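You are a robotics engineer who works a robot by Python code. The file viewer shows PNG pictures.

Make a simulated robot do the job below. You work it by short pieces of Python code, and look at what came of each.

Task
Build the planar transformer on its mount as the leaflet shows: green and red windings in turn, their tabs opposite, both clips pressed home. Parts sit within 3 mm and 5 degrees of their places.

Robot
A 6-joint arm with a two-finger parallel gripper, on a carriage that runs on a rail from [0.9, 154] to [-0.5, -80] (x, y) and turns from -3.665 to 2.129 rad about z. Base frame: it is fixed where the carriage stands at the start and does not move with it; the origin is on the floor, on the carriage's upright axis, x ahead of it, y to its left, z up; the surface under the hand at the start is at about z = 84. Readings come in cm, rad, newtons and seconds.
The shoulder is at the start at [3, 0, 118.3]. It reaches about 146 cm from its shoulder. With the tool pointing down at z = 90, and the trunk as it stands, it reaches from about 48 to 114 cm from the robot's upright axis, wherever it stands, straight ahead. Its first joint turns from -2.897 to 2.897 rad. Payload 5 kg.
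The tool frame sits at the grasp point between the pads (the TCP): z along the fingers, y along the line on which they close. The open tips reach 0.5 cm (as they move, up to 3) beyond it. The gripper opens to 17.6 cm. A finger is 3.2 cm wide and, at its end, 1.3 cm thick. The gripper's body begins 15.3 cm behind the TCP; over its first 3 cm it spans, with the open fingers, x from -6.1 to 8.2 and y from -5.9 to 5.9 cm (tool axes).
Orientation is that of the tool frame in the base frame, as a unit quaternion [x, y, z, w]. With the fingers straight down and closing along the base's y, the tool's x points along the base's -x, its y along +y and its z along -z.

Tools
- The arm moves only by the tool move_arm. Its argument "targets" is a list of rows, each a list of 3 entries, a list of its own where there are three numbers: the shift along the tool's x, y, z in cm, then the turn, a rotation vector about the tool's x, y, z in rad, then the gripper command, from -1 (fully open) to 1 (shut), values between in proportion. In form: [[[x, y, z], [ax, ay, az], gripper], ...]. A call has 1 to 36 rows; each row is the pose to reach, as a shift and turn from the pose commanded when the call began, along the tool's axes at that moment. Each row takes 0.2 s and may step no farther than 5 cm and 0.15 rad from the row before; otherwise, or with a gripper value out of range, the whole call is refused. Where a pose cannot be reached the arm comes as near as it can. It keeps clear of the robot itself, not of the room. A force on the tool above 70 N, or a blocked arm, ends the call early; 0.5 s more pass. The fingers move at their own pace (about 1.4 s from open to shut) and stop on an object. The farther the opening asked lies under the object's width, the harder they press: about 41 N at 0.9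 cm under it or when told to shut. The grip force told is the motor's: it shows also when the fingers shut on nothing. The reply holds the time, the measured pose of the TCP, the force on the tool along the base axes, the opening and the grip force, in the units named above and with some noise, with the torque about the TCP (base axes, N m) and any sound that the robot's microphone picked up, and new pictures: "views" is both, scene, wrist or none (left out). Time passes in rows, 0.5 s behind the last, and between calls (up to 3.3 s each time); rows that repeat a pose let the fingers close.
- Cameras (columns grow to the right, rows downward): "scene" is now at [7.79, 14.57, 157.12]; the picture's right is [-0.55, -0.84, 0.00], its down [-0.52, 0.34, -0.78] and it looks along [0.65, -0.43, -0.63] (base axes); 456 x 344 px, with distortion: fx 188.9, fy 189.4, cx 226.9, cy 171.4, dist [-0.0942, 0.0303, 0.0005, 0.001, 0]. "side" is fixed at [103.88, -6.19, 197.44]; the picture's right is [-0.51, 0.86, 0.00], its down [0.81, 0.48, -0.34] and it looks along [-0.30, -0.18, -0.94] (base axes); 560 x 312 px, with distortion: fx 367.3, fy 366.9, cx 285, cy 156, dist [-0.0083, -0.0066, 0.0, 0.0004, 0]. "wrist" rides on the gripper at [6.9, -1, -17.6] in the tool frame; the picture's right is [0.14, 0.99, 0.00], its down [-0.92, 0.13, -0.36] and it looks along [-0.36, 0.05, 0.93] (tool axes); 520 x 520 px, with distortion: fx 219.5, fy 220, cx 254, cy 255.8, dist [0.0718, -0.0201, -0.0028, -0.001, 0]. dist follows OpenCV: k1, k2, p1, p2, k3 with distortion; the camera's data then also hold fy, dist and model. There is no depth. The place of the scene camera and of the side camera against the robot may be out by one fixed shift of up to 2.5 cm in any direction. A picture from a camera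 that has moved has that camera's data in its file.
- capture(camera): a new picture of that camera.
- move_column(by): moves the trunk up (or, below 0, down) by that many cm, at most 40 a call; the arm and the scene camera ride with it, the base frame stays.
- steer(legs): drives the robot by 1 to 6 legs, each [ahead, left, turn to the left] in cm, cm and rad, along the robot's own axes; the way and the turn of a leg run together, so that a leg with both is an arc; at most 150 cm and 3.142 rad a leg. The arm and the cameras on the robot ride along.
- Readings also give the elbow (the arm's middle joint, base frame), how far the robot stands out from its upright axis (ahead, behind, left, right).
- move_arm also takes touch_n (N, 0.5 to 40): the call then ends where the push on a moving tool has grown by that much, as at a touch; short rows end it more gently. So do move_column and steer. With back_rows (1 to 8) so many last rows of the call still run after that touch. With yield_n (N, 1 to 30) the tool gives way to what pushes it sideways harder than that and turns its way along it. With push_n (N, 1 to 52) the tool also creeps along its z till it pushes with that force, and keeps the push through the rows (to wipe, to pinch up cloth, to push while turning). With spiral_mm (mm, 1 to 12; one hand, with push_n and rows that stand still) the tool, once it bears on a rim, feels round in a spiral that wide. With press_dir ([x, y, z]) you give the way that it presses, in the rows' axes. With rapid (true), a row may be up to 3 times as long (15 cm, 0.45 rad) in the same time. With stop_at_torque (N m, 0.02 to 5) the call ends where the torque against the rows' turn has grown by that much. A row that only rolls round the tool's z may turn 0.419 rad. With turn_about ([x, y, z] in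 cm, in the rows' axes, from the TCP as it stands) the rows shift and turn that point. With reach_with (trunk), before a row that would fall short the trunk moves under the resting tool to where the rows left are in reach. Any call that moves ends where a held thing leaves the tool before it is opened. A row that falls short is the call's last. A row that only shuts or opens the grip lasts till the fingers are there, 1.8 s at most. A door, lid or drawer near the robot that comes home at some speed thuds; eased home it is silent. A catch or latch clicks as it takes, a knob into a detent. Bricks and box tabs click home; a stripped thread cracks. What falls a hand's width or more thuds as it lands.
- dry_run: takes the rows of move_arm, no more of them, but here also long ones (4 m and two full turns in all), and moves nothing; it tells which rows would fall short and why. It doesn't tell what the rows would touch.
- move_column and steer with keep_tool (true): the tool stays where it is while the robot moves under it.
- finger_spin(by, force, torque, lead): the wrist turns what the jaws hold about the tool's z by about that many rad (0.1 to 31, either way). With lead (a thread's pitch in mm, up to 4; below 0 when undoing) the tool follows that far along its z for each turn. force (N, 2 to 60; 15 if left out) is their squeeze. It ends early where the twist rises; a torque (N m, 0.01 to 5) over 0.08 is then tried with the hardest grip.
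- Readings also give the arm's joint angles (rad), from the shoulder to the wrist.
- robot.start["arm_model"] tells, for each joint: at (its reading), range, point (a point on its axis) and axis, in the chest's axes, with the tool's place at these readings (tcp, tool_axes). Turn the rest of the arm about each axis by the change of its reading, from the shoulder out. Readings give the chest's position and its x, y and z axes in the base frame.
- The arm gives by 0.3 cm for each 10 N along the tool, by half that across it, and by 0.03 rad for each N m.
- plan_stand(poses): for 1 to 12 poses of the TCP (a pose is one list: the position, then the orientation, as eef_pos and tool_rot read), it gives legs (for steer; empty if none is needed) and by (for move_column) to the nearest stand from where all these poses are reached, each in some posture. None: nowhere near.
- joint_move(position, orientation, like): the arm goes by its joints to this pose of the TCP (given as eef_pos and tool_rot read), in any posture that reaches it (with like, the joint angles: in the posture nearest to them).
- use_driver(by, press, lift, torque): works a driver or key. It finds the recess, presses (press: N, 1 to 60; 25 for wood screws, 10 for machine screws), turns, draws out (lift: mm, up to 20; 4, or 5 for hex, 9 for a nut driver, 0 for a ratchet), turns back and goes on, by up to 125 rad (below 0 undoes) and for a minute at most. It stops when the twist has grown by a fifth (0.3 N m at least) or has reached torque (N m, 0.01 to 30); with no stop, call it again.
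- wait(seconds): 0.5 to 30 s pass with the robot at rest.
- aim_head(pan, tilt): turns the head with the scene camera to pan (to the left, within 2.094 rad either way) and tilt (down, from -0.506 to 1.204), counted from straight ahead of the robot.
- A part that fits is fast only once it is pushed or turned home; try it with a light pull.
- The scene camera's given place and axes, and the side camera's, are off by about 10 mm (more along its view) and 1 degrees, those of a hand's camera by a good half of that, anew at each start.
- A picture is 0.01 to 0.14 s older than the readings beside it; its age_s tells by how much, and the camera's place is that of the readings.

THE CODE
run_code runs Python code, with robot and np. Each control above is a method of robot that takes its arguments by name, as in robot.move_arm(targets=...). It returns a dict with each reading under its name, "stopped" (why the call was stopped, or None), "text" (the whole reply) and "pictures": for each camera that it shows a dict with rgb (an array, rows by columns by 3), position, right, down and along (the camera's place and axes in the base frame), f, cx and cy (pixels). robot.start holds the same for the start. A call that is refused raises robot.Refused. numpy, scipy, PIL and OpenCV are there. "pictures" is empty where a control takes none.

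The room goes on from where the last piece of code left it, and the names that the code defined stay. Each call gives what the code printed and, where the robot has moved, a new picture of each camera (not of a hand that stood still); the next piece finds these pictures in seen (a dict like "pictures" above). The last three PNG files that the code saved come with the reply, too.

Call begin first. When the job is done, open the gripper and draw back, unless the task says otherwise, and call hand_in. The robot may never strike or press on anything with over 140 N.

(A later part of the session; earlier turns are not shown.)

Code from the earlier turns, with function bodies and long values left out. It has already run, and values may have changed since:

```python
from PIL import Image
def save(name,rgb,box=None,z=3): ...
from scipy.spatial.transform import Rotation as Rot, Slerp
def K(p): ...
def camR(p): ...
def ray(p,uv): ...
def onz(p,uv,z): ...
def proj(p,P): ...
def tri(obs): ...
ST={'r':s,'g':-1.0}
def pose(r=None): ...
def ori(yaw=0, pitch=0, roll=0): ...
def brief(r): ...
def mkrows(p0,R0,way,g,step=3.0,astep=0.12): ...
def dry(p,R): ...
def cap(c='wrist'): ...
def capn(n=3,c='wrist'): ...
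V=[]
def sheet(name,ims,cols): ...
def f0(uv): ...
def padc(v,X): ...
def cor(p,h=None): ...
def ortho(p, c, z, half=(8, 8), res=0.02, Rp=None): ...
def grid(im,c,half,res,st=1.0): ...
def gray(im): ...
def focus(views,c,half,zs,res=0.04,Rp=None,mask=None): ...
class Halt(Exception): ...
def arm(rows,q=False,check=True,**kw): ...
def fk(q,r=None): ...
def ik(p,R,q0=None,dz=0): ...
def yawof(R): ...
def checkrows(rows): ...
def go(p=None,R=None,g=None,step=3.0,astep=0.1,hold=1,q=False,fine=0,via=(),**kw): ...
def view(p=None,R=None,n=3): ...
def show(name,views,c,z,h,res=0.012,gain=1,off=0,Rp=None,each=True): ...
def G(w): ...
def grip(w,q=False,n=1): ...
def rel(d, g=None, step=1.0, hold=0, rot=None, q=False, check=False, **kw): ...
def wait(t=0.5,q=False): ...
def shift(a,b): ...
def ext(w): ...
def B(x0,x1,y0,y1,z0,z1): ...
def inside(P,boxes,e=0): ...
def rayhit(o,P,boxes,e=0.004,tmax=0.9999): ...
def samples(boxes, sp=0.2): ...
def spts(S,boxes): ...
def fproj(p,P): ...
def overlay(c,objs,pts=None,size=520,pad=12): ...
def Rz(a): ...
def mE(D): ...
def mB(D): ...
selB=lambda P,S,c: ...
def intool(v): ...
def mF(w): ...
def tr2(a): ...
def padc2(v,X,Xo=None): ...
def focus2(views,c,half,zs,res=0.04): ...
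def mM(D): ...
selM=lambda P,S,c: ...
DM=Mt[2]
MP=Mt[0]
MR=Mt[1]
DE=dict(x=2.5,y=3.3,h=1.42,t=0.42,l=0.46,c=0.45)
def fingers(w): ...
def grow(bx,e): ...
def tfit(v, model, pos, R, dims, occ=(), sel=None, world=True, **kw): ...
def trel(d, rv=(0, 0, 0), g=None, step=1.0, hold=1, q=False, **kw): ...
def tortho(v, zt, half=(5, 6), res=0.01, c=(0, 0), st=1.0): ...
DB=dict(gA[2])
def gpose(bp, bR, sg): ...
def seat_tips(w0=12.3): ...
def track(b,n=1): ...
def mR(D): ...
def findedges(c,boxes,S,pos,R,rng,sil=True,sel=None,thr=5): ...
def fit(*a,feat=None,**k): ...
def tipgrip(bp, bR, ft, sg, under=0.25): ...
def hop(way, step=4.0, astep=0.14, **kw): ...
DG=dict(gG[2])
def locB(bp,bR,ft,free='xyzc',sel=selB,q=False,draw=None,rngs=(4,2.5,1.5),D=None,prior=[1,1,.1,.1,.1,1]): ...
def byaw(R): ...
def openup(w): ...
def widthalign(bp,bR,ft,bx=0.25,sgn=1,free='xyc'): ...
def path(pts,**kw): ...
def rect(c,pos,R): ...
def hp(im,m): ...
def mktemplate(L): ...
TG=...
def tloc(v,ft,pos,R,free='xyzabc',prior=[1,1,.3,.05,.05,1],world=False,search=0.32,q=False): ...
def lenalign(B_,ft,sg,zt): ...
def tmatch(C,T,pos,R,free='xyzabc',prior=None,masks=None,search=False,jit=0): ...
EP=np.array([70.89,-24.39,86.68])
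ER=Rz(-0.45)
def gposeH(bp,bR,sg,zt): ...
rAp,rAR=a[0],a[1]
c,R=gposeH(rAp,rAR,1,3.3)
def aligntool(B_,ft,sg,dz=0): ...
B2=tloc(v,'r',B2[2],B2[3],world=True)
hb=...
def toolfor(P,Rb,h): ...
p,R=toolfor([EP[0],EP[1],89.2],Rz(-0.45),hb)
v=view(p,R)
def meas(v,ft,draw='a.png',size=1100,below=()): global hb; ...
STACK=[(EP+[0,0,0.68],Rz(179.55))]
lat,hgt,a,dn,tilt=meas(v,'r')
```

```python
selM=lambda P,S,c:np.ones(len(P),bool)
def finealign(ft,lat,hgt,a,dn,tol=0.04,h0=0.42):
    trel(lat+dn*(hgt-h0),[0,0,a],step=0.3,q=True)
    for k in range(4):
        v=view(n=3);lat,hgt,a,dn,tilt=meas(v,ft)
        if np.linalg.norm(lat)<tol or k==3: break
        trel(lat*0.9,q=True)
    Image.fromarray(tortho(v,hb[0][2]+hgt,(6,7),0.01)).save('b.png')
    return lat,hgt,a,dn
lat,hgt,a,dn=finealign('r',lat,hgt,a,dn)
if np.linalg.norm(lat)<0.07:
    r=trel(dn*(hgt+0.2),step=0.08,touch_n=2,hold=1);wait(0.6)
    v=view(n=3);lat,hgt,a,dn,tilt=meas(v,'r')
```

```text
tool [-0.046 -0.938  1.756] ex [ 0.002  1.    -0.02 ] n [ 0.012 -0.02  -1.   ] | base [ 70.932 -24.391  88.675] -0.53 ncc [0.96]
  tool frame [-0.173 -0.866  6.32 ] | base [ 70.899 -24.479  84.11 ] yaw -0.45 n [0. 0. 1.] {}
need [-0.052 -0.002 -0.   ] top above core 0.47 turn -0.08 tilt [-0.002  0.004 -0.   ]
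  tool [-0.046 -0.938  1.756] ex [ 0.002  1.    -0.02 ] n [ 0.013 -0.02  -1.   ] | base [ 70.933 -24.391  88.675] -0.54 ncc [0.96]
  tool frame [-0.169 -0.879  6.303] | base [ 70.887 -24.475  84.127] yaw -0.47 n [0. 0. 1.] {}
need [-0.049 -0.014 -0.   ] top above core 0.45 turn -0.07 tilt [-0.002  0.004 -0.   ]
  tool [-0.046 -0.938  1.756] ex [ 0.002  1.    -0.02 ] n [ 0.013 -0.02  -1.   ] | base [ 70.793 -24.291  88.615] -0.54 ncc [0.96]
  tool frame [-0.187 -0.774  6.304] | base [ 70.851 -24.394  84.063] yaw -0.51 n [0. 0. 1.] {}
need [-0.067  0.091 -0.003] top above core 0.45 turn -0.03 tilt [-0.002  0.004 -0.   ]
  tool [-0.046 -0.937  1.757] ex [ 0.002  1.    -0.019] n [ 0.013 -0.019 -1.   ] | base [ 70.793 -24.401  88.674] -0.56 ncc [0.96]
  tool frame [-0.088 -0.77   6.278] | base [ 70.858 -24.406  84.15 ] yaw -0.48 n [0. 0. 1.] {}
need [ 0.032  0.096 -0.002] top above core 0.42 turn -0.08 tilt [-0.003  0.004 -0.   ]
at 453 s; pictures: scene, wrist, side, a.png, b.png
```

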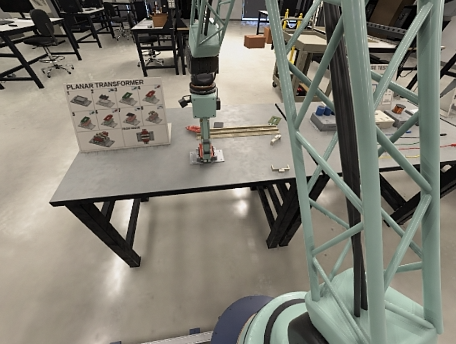

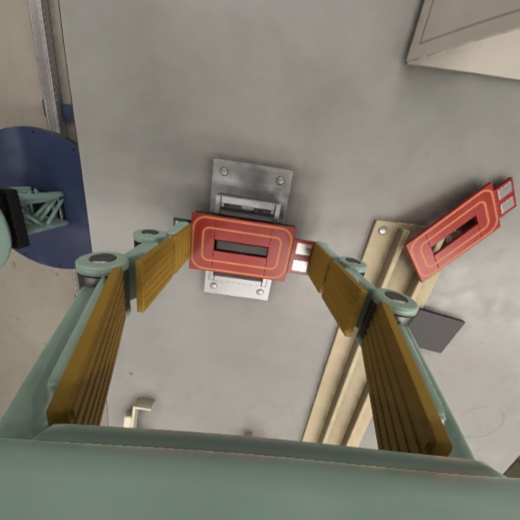

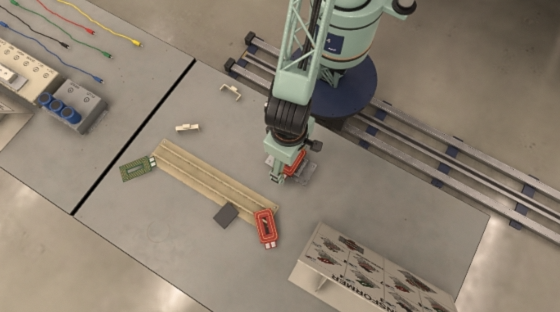

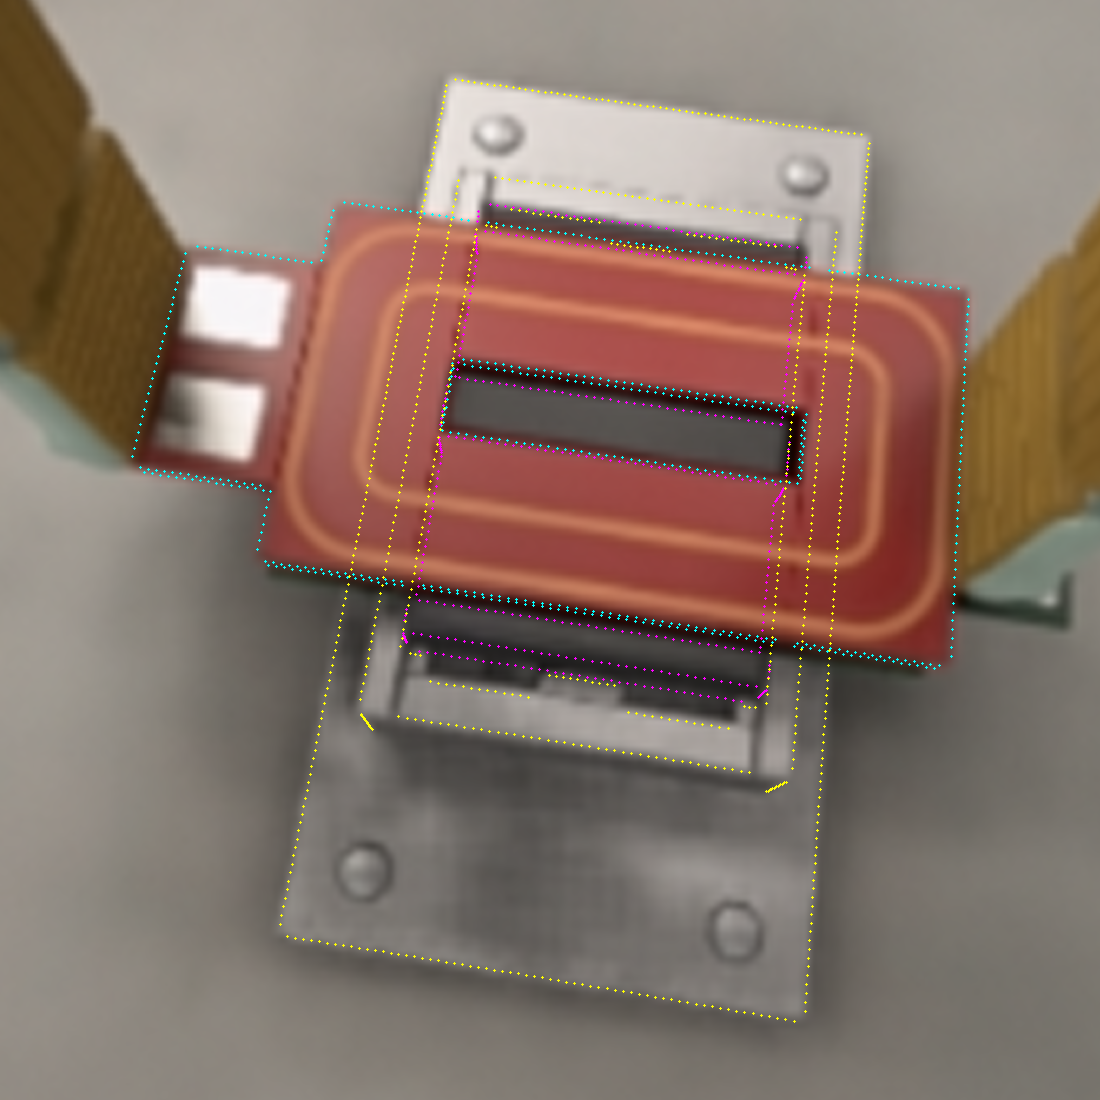

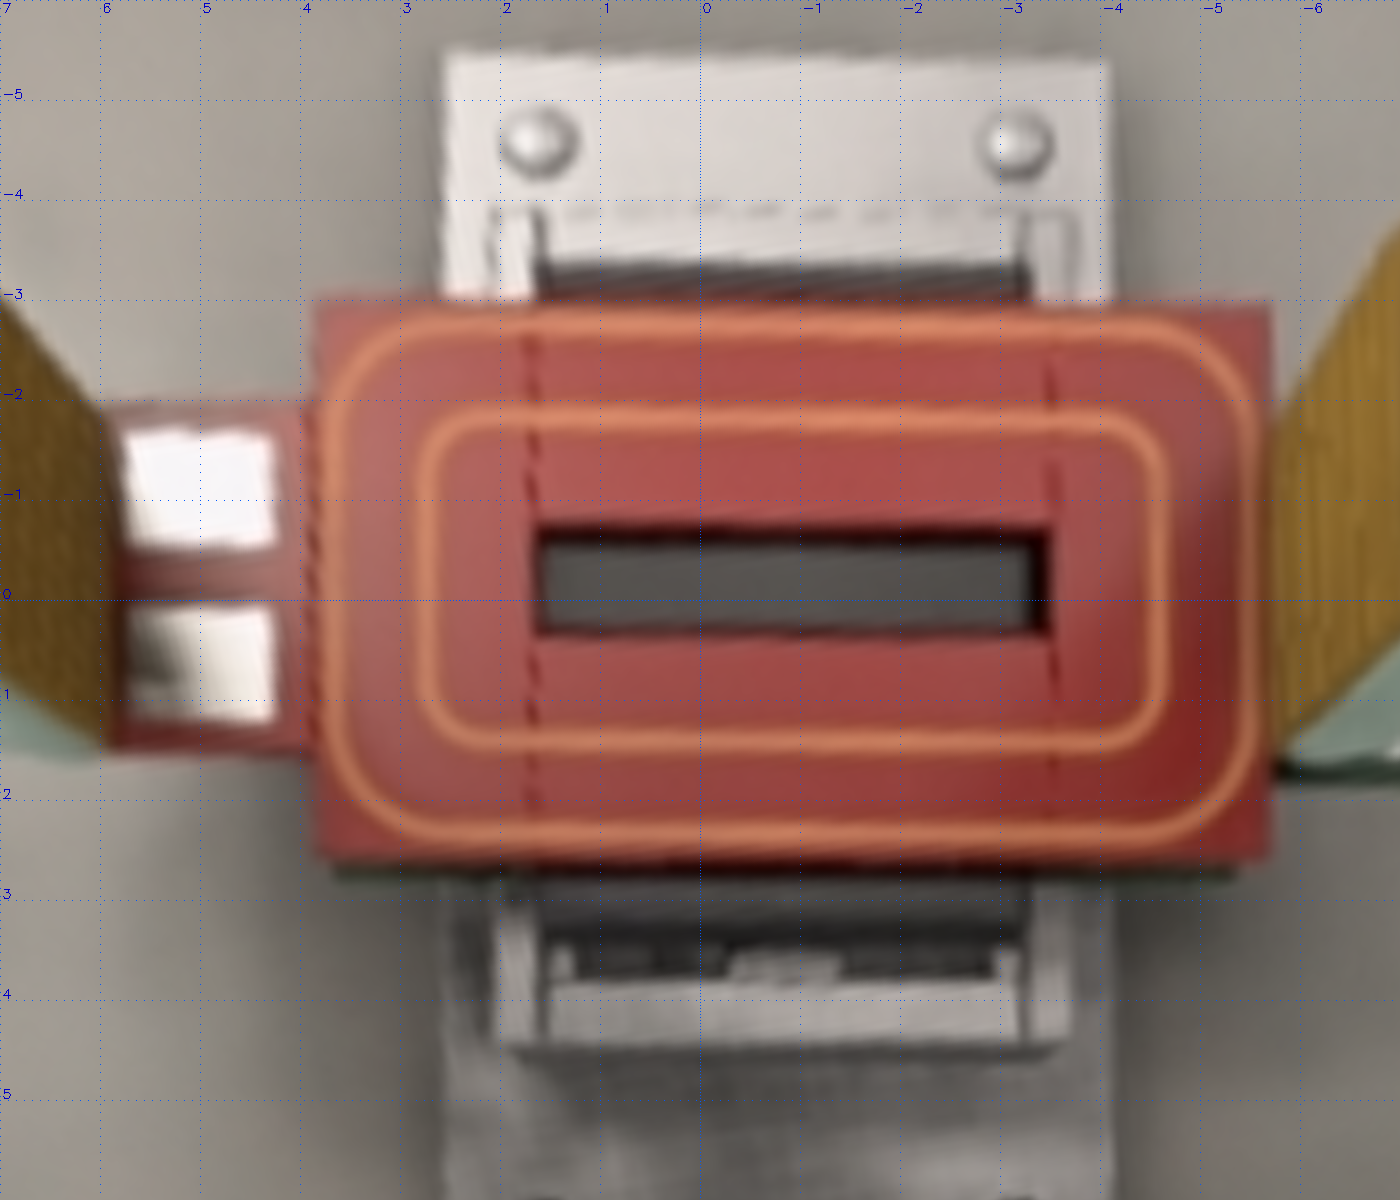

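```python
r=trel(np.array([0.03,0.04,0])+dn*0.12,step=0.2,q=True)
v=view(n=3);lat,hgt,a,dn,tilt=meas(v,'r')
if abs(lat[0])<0.08 and abs(lat[1])<0.1:
    r=trel(lat*0.4+dn*(hgt+0.2),step=0.08,touch_n=2,hold=1);wait(0.6)
    v=view(n=3);lat,hgt,a,dn,tilt=meas(v,'r')
```

```text
tool [-0.047 -0.937  1.759] ex [ 0.001  1.    -0.018] n [ 0.013 -0.018 -1.   ] | base [ 70.893 -24.511  88.463] -0.58 ncc [0.96]
  tool frame [-0.07  -0.87   6.075] | base [ 70.862 -24.498  84.146] yaw -0.47 n [0. 0. 1.] {}
need [ 0.05  -0.001  0.   ] top above core 0.22 turn -0.12 tilt [-0.004  0.005 -0.   ]
t 455.3 pos [71.94, -24.6, 89.75] z [-0.023  0.009 -1.   ] yaw -90.6 F [0.2, 0.1, -0.5] T [-0.01, -0.01, -0.04] open 11.39 ff 16.0 stop None {}
t 455.9 pos [71.93, -24.6, 89.75] z [-0.023  0.009 -1.   ] yaw -90.6 F [-0.1, 0.1, -0.7] T [-0.02, -0.02, 0.02] open 11.39 ff 16.5 stop None {'mean force': [0.14, 0.08, -0.55]}
  tool [-0.046 -0.937  1.755] ex [ 0.001  1.    -0.019] n [ 0.009 -0.019 -1.   ] | base [ 70.963 -24.62   88.016] -0.57 ncc [0.96]
  tool frame [ 0.042 -0.963  5.722] | base [ 70.848 -24.498  84.052] yaw -0.48 n [0. 0. 1.] {}
need [ 0.157 -0.086  0.003] top above core -0.14 turn -0.08 tilt [-0.004  0.001 -0.   ]
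at 456 s; pictures: scene, wrist, side, a.png
```

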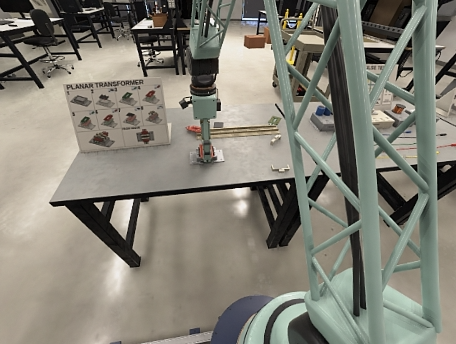

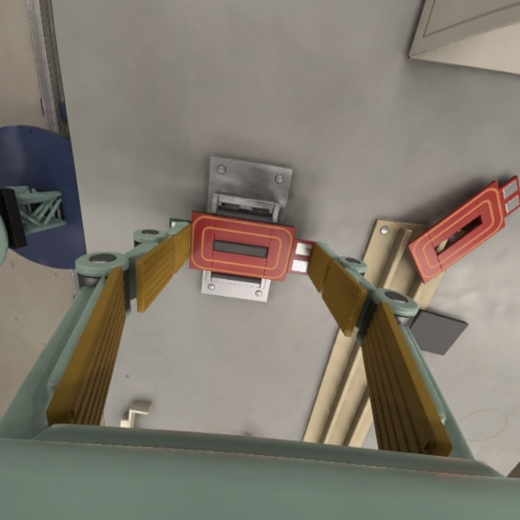

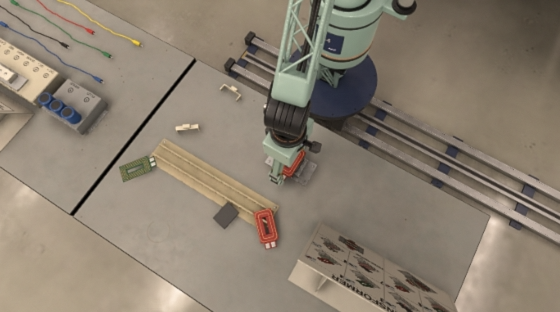

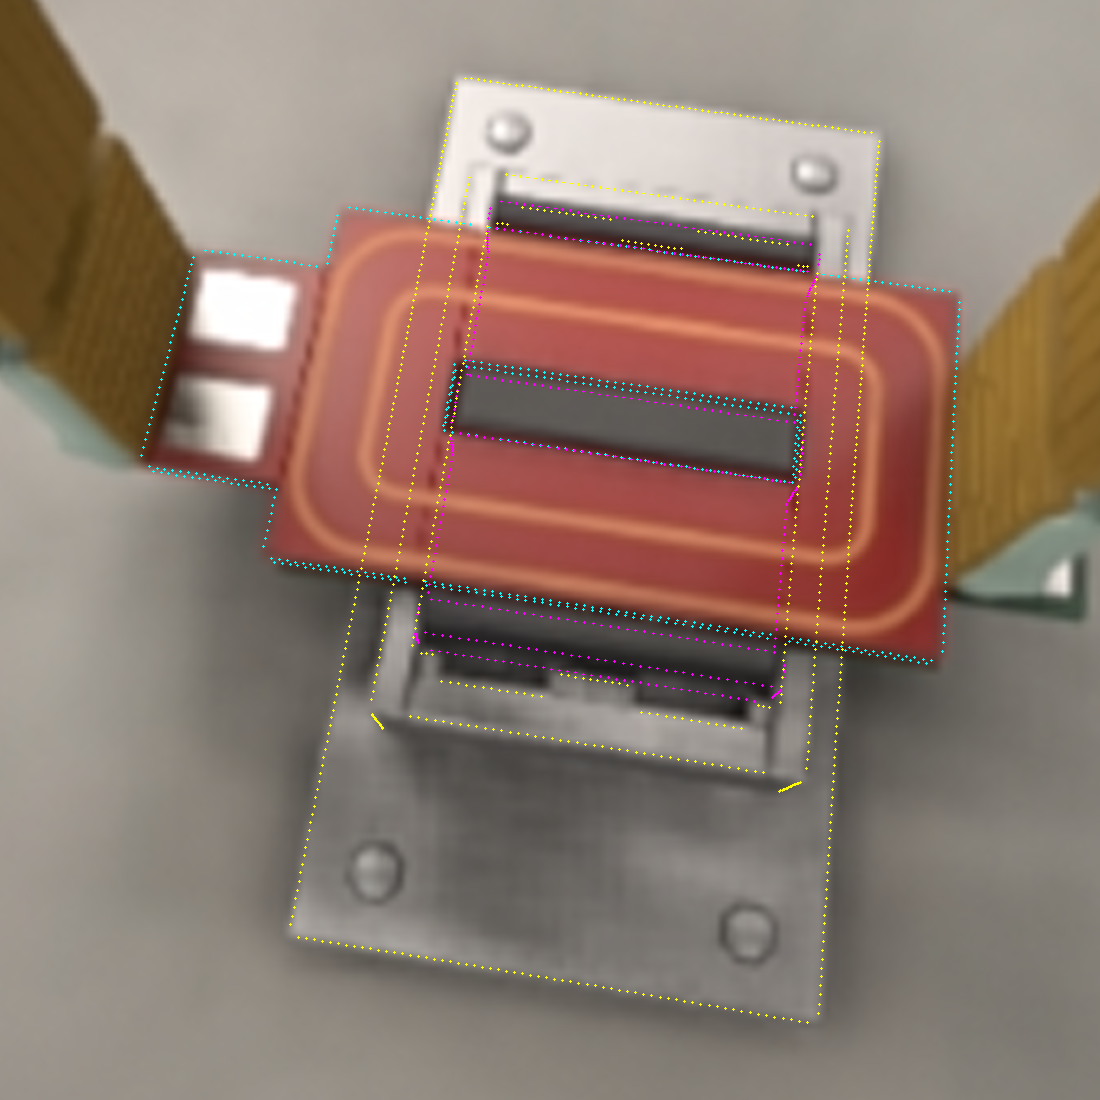

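```python
openup(12.6);wait(0.6)
v=view(n=2);b=tloc(v,'r',hb[0]+[0,0,.3],hb[1])
trel([0,0,-4.5],step=0.8,q=True)
v=view(n=3);r1=tloc(v,'r',b[2],b[3],world=True)
save('a.png',v['rgb'][::-1,::-1],(190,220,360,350),7)
STACK.append((EP+[0,0,0.92],Rz(-0.45)))
go([80,-45,96],ori(-30),q=True)
n5=len(V)
view([95,-64,93],ori(-40));view([96,-64,93],ori(50));view([96,-64,93],ori(130))
sheet('b.png',[v['rgb'] for v in V[n5:]],3)
gb=fit(V[n5:],mB,(96.8,-66.1,84.6),Rz(143),DG,rngs=(7,4,2,1.5),sel=selB,feat='g',jit=0.08,draw='c.png')
```

```text
t 458.0 pos [72.06, -24.52, 89.73] z [-0.023  0.009 -1.   ] yaw -90.6 F [-1.1, -0.3, -0.6] T [0.01, 0.03, -0.02] open 12.62 ff 0.1 stop None {'mean force': [-0.11, 0.34, 0.12]}
  tool [-0.043 -0.947  2.056] ex [-0.001  1.    -0.017] n [ 0.006 -0.017 -1.   ] | base [ 71.066 -24.535  87.695] -0.71 ncc [0.95]
  tool [ 0.077 -0.919  6.525] ex [-0.     1.    -0.018] n [ 0.003 -0.018 -1.   ] | base [ 71.085 -24.537  87.789] -0.68 ncc [0.97]
pos [ 97.216 -65.925  84.725] yaw 143.29 n [0.223 0.085 0.971] {} med 0.341 456
at 475 s; pictures: scene, wrist, side, a.png, b.png, c.png
```

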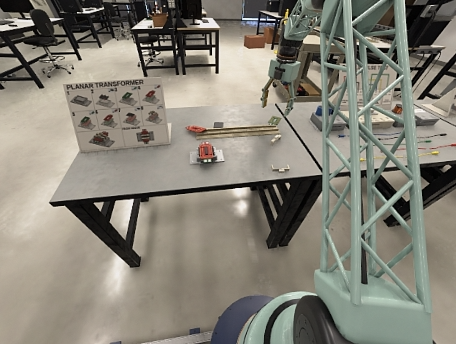

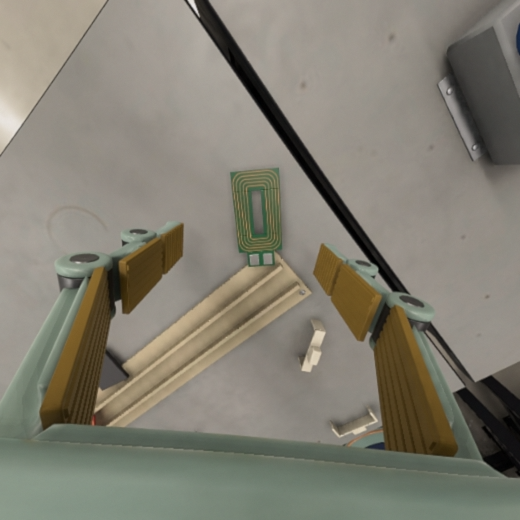

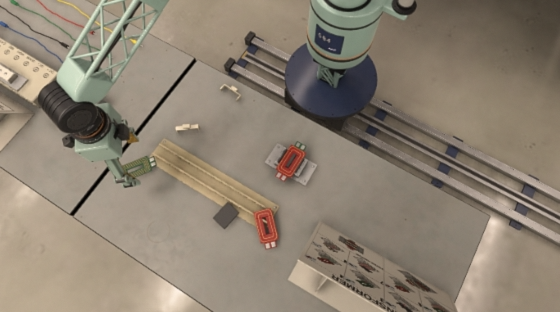

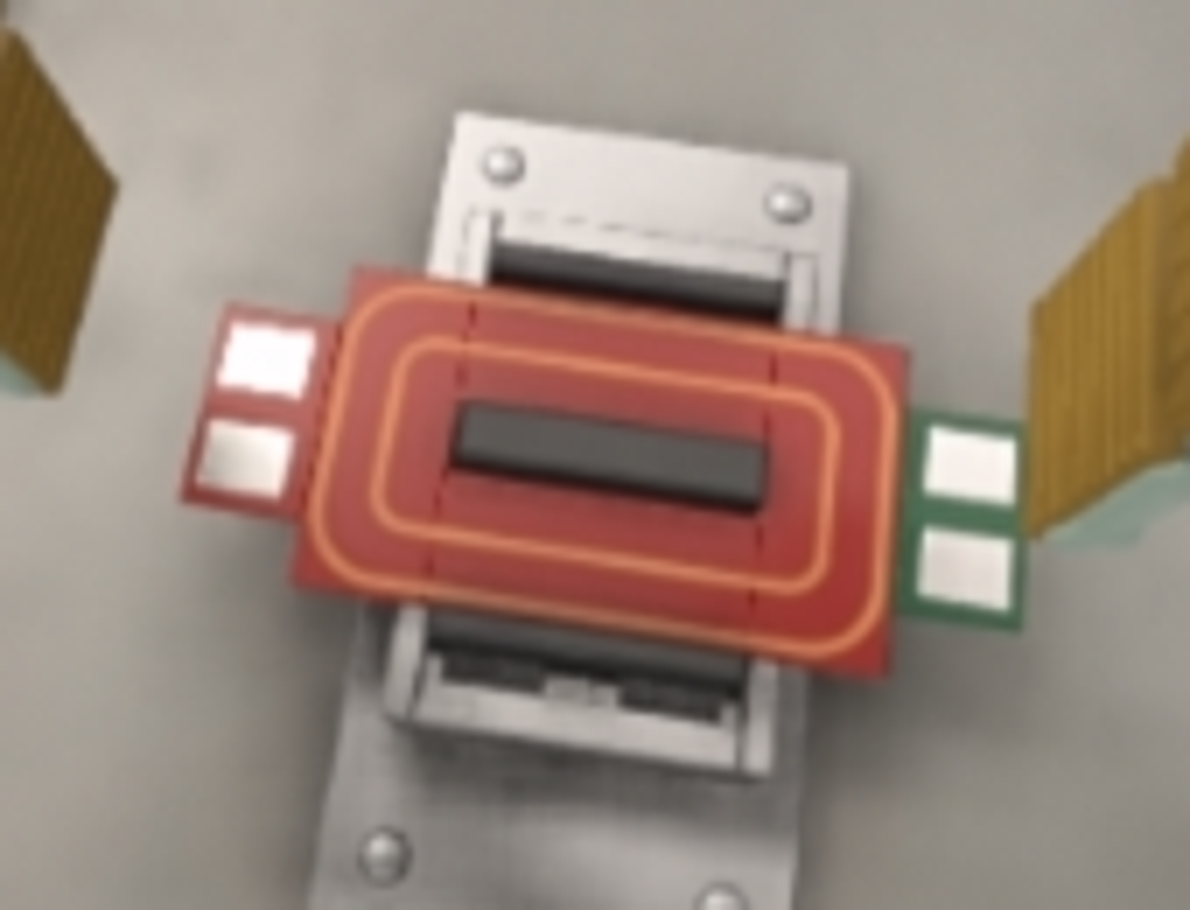

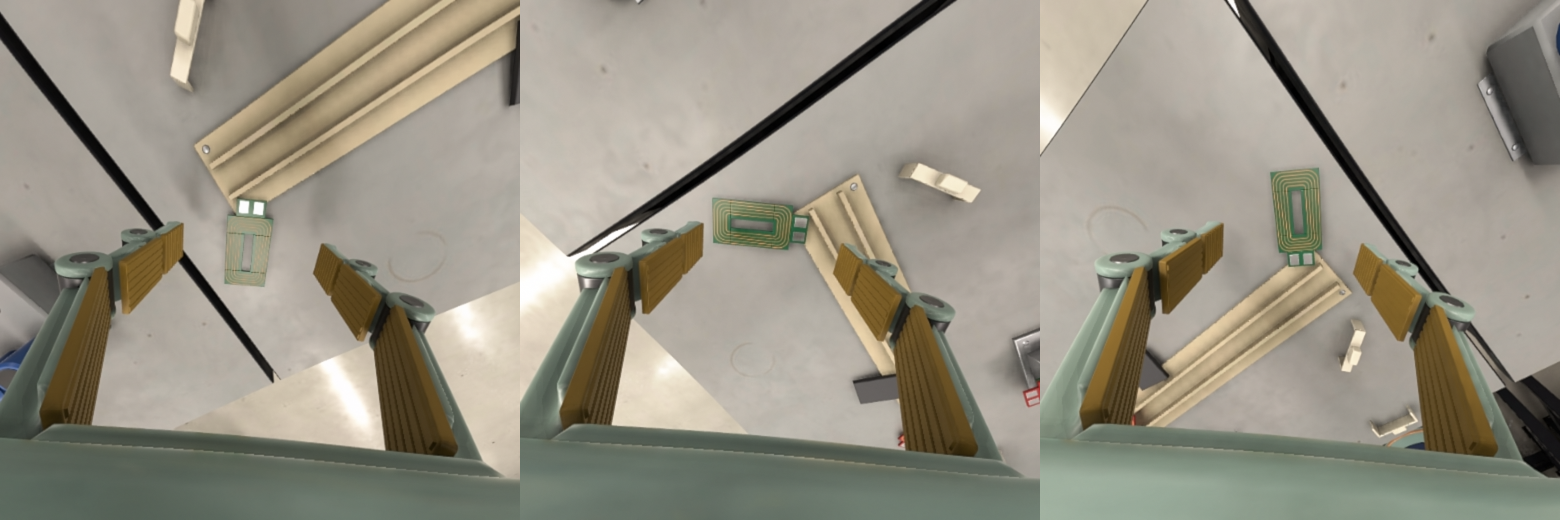

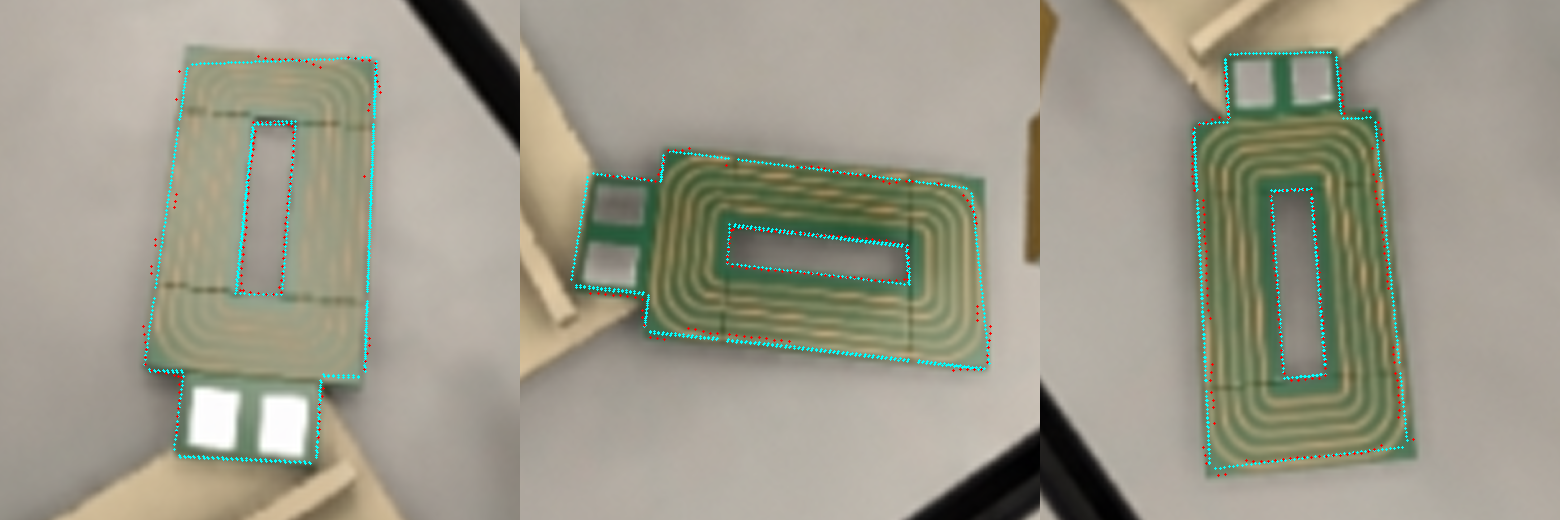

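```python
R0_=Rz(143.3)*Rot.from_euler('y',-3,degrees=True)
gb=fit(V[n5:]+[V[15],V[16],V[17]],mB,(97.2,-65.9,84.55),R0_,DB,free='xyzc',rngs=(3,2,1.5),sel=selB,jit=0.08)
a=tmatch([cor(v) for v in V[n5:]+[V[15],V[16]]],TG,gb[0],gb[1],jit=0.1,search=0.16);print(a[0],byaw(a[1]),a[1].as_matrix()[:,2],a[2],a[3])
gbp,gbR=a[0],a[1]
for p in[(4.7,2.7),(4.7,-2.7),(-4.7,2.7),(-4.7,-2.7),(6.7,1.7),(6.7,-1.7)]: print(p,gbp+gbR.apply([*p,0]))
show('a.png',V[n5:],(95,-64.5),84.5,(8,8),0.014,each=False)
```

```text
pos [ 97.326 -66.004  84.443] yaw 143.38 n [ 0.042 -0.031  0.999] {} med 0.188 1210
[ 97.282 -66.01   84.564] 143.35815616154989 [ 0.046 -0.033  0.998] [0.58 0.89 0.91 0.84 0.87] [array([ 97.363, -66.026,  84.451]), array([ 97.272, -65.967,  84.6  ]), array([ 97.178, -65.991,  84.668]), array([ 97.217, -65.955,  84.524]), array([ 97.381, -66.111,  84.577])]
(4.7, 2.7) [ 91.906 -65.376  84.831]
(4.7, -2.7) [ 95.128 -61.043  84.825]
(-4.7, 2.7) [ 99.436 -70.977  84.302]
(-4.7, -2.7) [102.659 -66.644  84.296]
(6.7, 1.7) [ 90.9   -63.382  84.943]
(6.7, -1.7) [ 92.929 -60.654  84.939]
at 475 s; pictures: a.png
```

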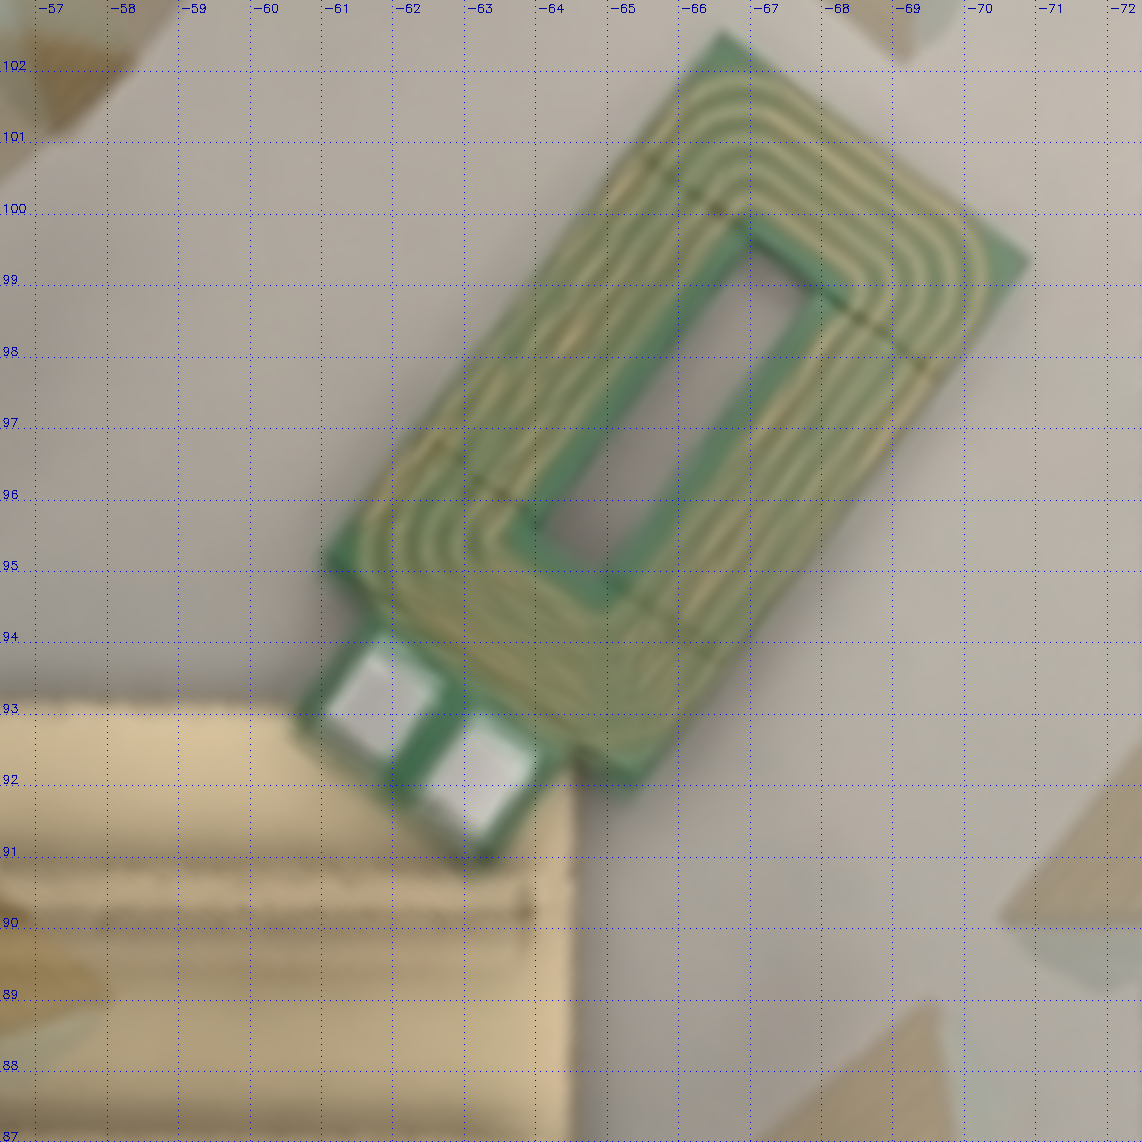

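```python
def gposeW(bp,bR,bx,sx,zt):
    # width grip at board x=bx; sx=+1: tab toward the tool's +x ; closing line kept level
    ey=bR.apply([0,1,0]);n=bR.apply([0,0,1]);y=-sx*ey*[1,1,0];y/=np.linalg.norm(y);z=-(n-y*(n@y));z/=np.linalg.norm(z)
    return bp+bR.apply([bx,0,0])-z*zt,Rot.from_matrix(np.stack([np.cross(y,z),y,z],1))
def alignW(B_,ft,bx,sx,dz=0,move=True):
    v=view(n=2);B_=tloc(v,ft,B_[2],B_[3],world=True)
    cen=B_[0]+B_[1].apply([bx,0,0]);ex=B_[1].apply([1,0,0])*sx;ang=np.arctan2(ex[1],ex[0]);print('   off',cen,ang)
    if move: trel([cen[0],cen[1],dz],[0,0,ang],q=True,step=0.3)
    return B_
go([96,-64,93],ori(40),q=True);openup(6.8)
c,R=gposeW(gbp,gbR,1.8,1,7);go(c,R,q=True)
c,R=gposeW(gbp,gbR,1.8,1,4.2);go(c,R,q=True)
B3=alignW((0,0,gbp,gbR),'g',1.8,1,0.6)
B3=alignW(B3,'g',1.8,1,move=False)
Image.fromarray(tortho(V[-1],B3[0][2],(8,6),0.014)).save('b.png')
```

```text
tool [-1.921  0.027  4.072] ex [1.    0.009 0.002] n [ 0.002  0.009 -1.   ] | base [ 97.252 -66.01   84.572] 143.25 ncc [0.65]
   off [-0.121  0.042  4.076] 0.008641964830821476
  tool [-1.954 -0.051  3.58 ] ex [ 1.    -0.001  0.003] n [ 0.003  0.007 -1.   ] | base [ 97.336 -66.053  84.6  ] 143.31 ncc [0.66]
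   off [-0.154 -0.052  3.585] -0.0005062944427892826
at 486 s; pictures: scene, wrist, side, b.png
```

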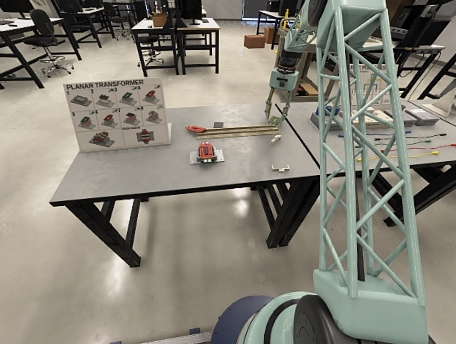

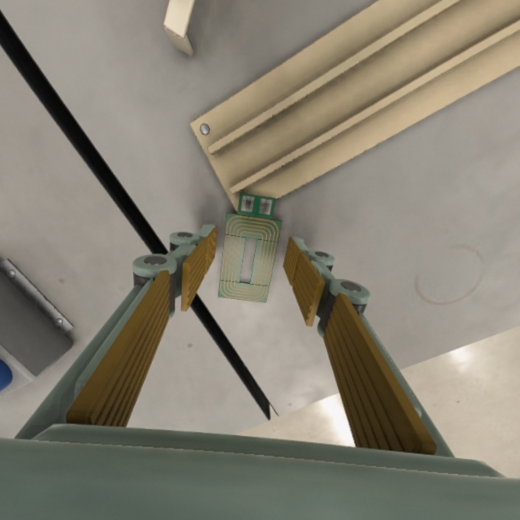

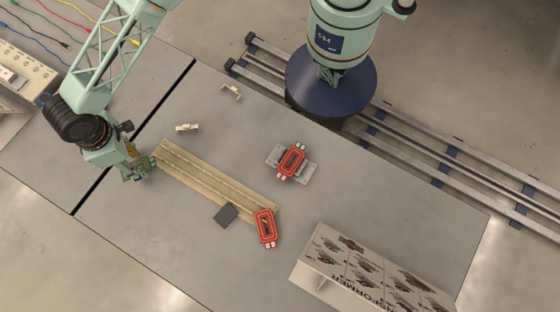

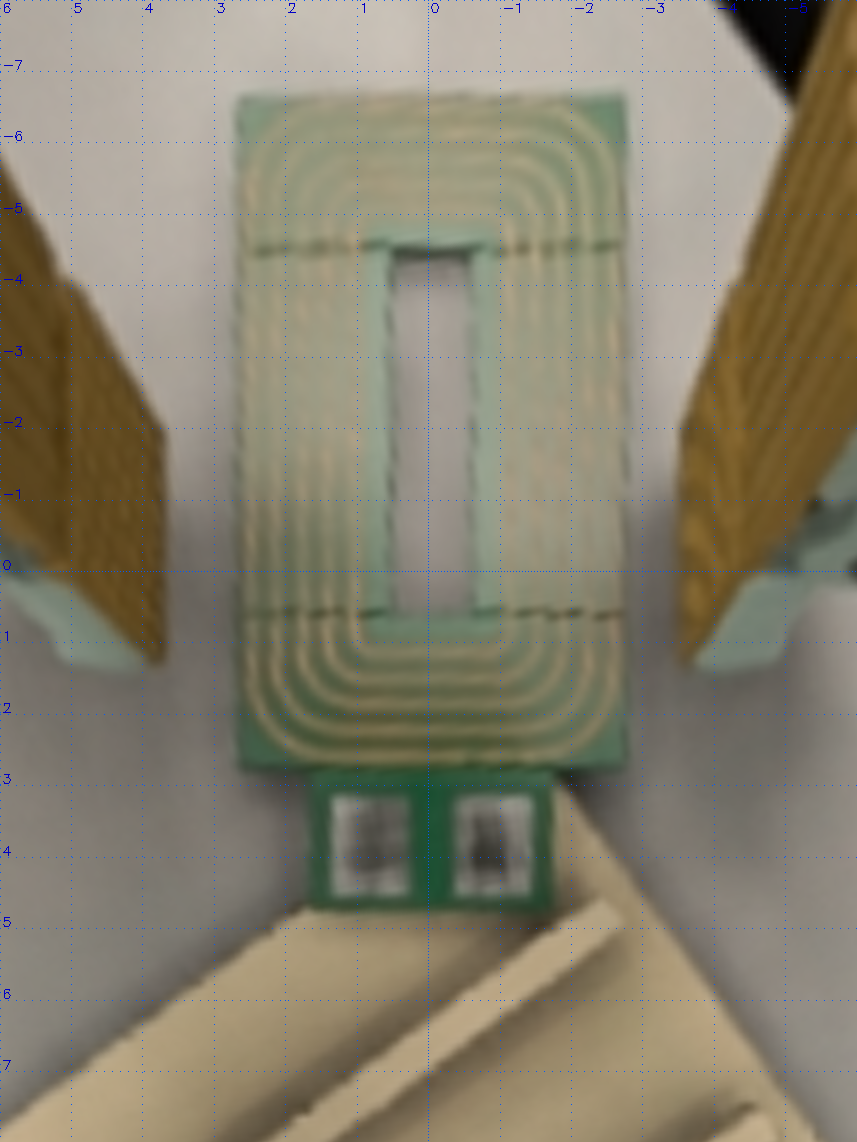

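```python
r=trel([0,-0.03,1.7],step=0.1,touch_n=3,hold=0,q=True)
trel([0,0,0.04],q=True)
grip(5.8,n=2,q=True);grip(4.95,n=3)
v=view(n=2);hb=tloc(v,'g',B3[2],B3[3],world=True)
trel([0,0,-0.7],step=0.15,q=True)
for i in range(3):
    wait(1.5,q=True);v=view(n=1);hb=tloc(v,'g',hb[0],hb[1],search=0.08);print(ST['r']['time'],v['open'],ST['r']['finger_force'])
```

```text
t 489.3 pos [95.94, -64.93, 86.9] z [-0.042  0.033 -0.999] yaw -36.7 F [-0.4, 0.0, 0.3] T [0.01, -0.01, -0.05] open 6.84 ff 0.0 stop stopped in row 15: the force on the tool changed by as much as was asked; the commanded pose now lies on the row's line, as far along as the tool got {}
  ! ["stopped in row 15: the force on the tool changed by as much as was asked; the commanded pose now lies on the row's line, as far along as the tool got"]
t 491.7 pos [95.94, -64.9, 86.94] z [-0.04   0.03  -0.999] yaw -36.7 F [-0.3, 0.3, 2.3] T [-0.03, -0.01, 0.0] open 5.44 ff 21.9 stop None {'mean force': [-0.23, 0.23, 2.76]}
  ! ['mean force: [-0.23, 0.23, 2.76]']
  tool [-1.896  0.037  2.342] ex [ 1.     0.003 -0.005] n [-0.005  0.003 -1.   ] | base [ 97.385 -65.932  84.505] 143.1 ncc [0.6]
  tool [-1.896  0.037  2.342] ex [ 1.     0.003 -0.005] n [-0.005  0.003 -1.   ] | base [ 97.552 -66.036  85.32 ] 143.1 ncc [0.62]
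495.6 5.44 21.5
  tool [-1.902  0.039  2.36 ] ex [ 1.     0.004 -0.003] n [-0.003  0.004 -1.   ] | base [ 97.557 -66.037  85.303] 143.07 ncc [0.57]
497.6 5.44 21.6
  tool [-1.905  0.039  2.369] ex [ 1.     0.003 -0.001] n [-0.001  0.006 -1.   ] | base [ 97.56  -66.038  85.303] 143.08 ncc [0.58]
499.6 5.44 21.8
at 500 s; pictures: scene, wrist, side
```

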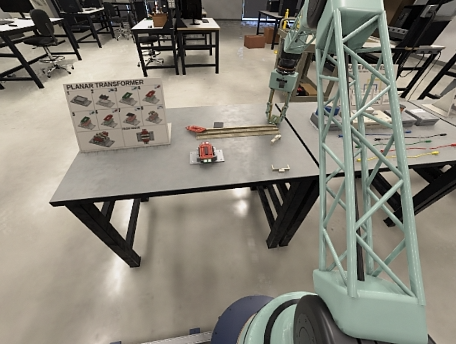

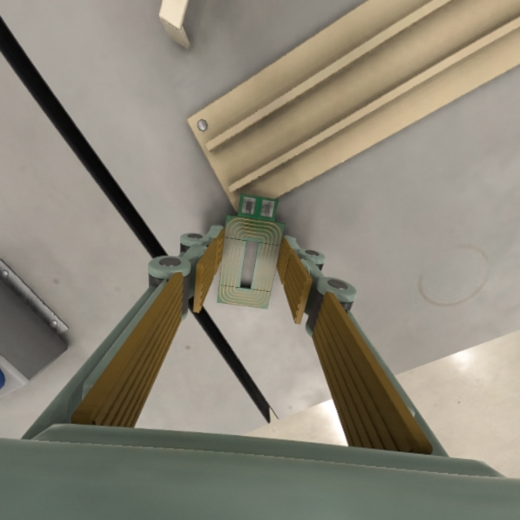

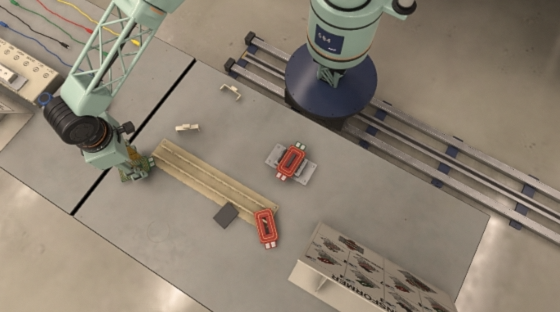

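```python
rel([0,0,2.2],step=0.6,q=True)
p,R=toolfor([88.9,-48,87.4],Rz(180),hb);go(p,R,step=1.2,astep=0.06,q=True)
trel([0,0,0.5],q=True)
r=trel([0,0,1.3],step=0.1,touch_n=2,hold=0)
v=view(n=2);hb=tloc(v,'g',hb[0],hb[1])
openup(6.8)
trel([0,0,-4],step=1,q=True)
v=view(n=2);B3=tloc(v,'g',hb[2]-[0,0,.35],Rz(byaw(hb[3])),world=True)
c,R=gpose(B3[2],Rz(byaw(B3[3])),-1)
go([c[0],c[1],92.5],ori(0),q=True);openup(12.3)
go([c[0],c[1],92.5],R,q=True)
go([c[0],c[1],89.2],R,q=True)
B3=aligntool(B3,'g',-1,0.5)
v=view(n=2);B3=tloc(v,'g',B3[2],B3[3],world=True)
```

```text
t 507.1 pos [86.99, -47.99, 88.74] z [ 0.    0.01 -1.  ] yaw -0.1 F [0.0, -0.4, -0.1] T [-0.02, 0.03, 0.02] open 5.44 ff 21.6 stop stopped in row 8: the force on the tool changed by as much as was asked; the commanded pose now lies on the row's line, as far along as the tool got {}
  ! ["stopped in row 8: the force on the tool changed by as much as was asked; the commanded pose now lies on the row's line, as far along as the tool got"]
  tool [-1.889  0.033  2.321] ex [ 1.     0.002 -0.007] n [-0.007  0.003 -1.   ] | base [ 88.879 -47.948  86.419] 179.77 ncc [0.94]
  tool [-1.924 -0.028  6.756] ex [1.    0.004 0.   ] n [ 0.     0.012 -1.   ] | base [ 88.944 -47.955  85.994] -179.91 ncc [0.91]
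  tool [-0.138  0.973  3.025] ex [ 0.005 -1.    -0.003] n [-0.008  0.003 -1.   ] | base [ 88.945 -47.98   86.063] -179.98 ncc [0.82]
  tool [0.049 1.149 2.521] ex [ 0.005 -1.    -0.002] n [-0.01   0.002 -1.   ] | base [ 88.912 -47.959  86.025] -179.97 ncc [0.8]
at 518 s; pictures: scene, wrist, side
```

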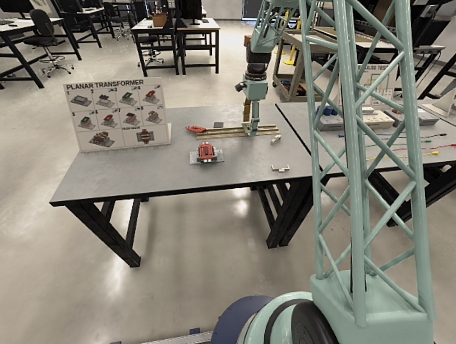

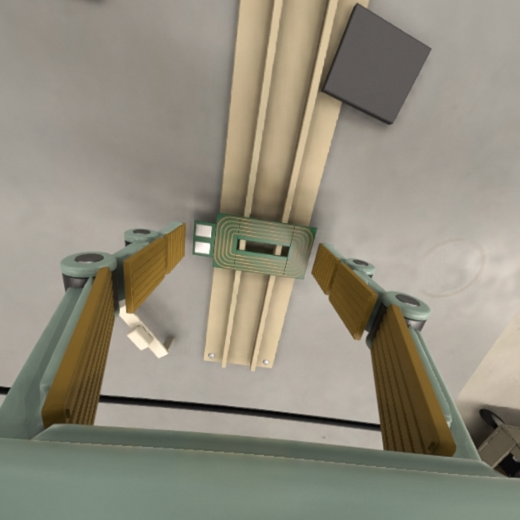

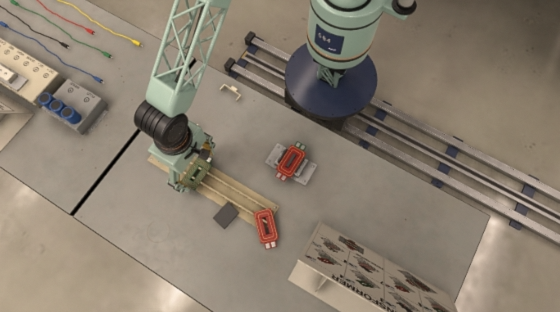

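```python
def depthgrip(B_,ft,sg,zt=1.87):
    for k in range(4):
        cen=B_[0]+B_[1].apply([1.0,0,0]);n=B_[1].apply([0,0,1]);zend=(B_[0]+B_[1].apply([-4.7,0,0]))[2]
        if abs(zend-zt)<0.05 and k: break
        trel([cen[0]*.7,cen[1]*.7,zend-zt],[0,-n[0] if k==0 else 0,0],step=0.2,q=True)
        v=view(n=2);B_=tloc(v,ft,B_[2],B_[3],world=True)
    grip(11.75,n=2,q=True);grip(10.95,n=3)
    v=view(n=2);return tloc(v,ft,B_[2],B_[3],world=True)
hb=depthgrip(B3,'g',-1)
trel([0,0,-0.6],step=0.15,q=True)
for i in range(2):
    wait(1.5,q=True);v=view(n=1);hb=tloc(v,'g',hb[0],hb[1],search=0.08);print(ST['r']['time'],v['open'],ST['r']['finger_force'])
```

```text
tool [0.008 0.942 1.822] ex [ 0.004 -1.    -0.001] n [-0.001  0.001 -1.   ] | base [ 88.939 -47.984  86.067] -179.9 ncc [0.79]
t 521.9 pos [88.0, -48.01, 87.89] z [-0.001  0.007 -1.   ] yaw -89.7 F [0.1, -0.3, 0.5] T [0.04, 0.0, 0.0] open 11.41 ff 15.5 stop None {'mean force': [-0.3, -0.18, 0.15]}
  ! ['mean force: [-0.3, -0.18, 0.15]']
  tool [0.02  1.035 1.804] ex [ 0.001 -1.     0.006] n [-0.003 -0.006 -1.   ] | base [ 89.032 -47.971  86.085] -179.71 ncc [0.81]
  tool [0.02  1.035 1.804] ex [ 0.001 -1.     0.006] n [-0.003 -0.006 -1.   ] | base [ 89.032 -47.901  86.625] -179.71 ncc [0.82]
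525.5 11.41 16.2
  tool [0.02  1.035 1.804] ex [ 0.001 -1.     0.006] n [-0.003 -0.006 -1.   ] | base [ 89.032 -47.901  86.625] -179.71 ncc [0.82]
527.5 11.41 16.4
at 528 s; pictures: scene, wrist, side
```

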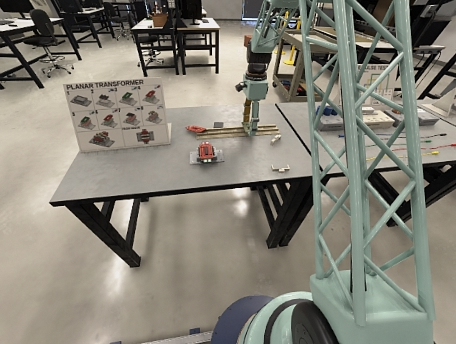

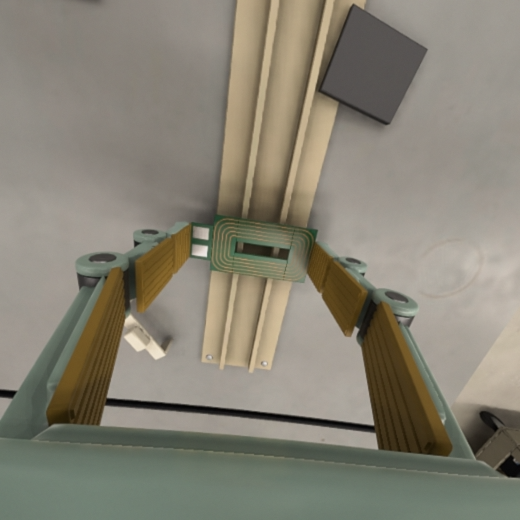

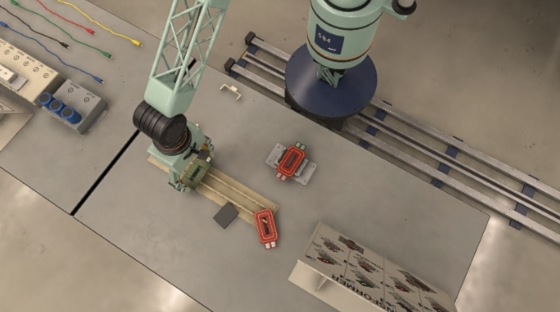

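```python
def corefit(v,draw=None):
    p0,R0=v['tool'];occ=[(grow(mB(DB),.2),R0.inv().apply(P-p0),R0.inv()*Q) for P,Q in STACK]
    m=tfit(v,mM,MP,MR,DM,free='xyzc',prior=[1,1,.08,1,1,1],rngs=(3,2,1.5,1.2),occ=occ+[(grow(mE(DE),.15),R0.inv().apply(EP-p0),R0.inv()*ER)],q=True)
    e=tfit(v,mE,m[0]+m[1].apply(EP-MP),m[1],DE,world=False,free='xyc',rngs=(2,1.5,1.2),sel=lambda P,S,c:P[:,2]>1.3,q=True,draw=draw)
    d=m[1].inv().apply(e[0]-m[0]);print('core in mount',d,np.degrees((m[1].inv()*e[1]).as_rotvec()[2]));return d
dcore=corefit(V[n5-1],'c.png')
rel([0,0,5],step=1,q=True)
Rt=Rz(179.55)*Rot.from_euler('y',1.4,degrees=True)
p,R=toolfor([EP[0],EP[1],91.5],Rt,hb);go(p,R,step=1.5,astep=0.09,q=True)
p,R=toolfor([EP[0],EP[1],89.2],Rt,hb);v=view(p,R)
lat,hgt,a,dn,tilt=meas(v,'g')
```

```text
core in mount [ 0.039 -0.168  2.678] 0.09210899956514203
  tool [0.021 1.039 1.804] ex [ 0.    -1.     0.004] n [-0.002 -0.004 -1.   ] | base [ 70.887 -24.346  89.233] 179.49 ncc [0.85]
  tool frame [-0.129  1.006  6.974] | base [ 70.933 -24.518  84.063] yaw -0.3 n [0. 0. 1.] {}
need [-0.135  0.078  0.002] top above core 1.07 turn -0.21 tilt [ 0.02   0.002 -0.   ]
at 535 s; pictures: scene, wrist, side, c.png, a.png
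```

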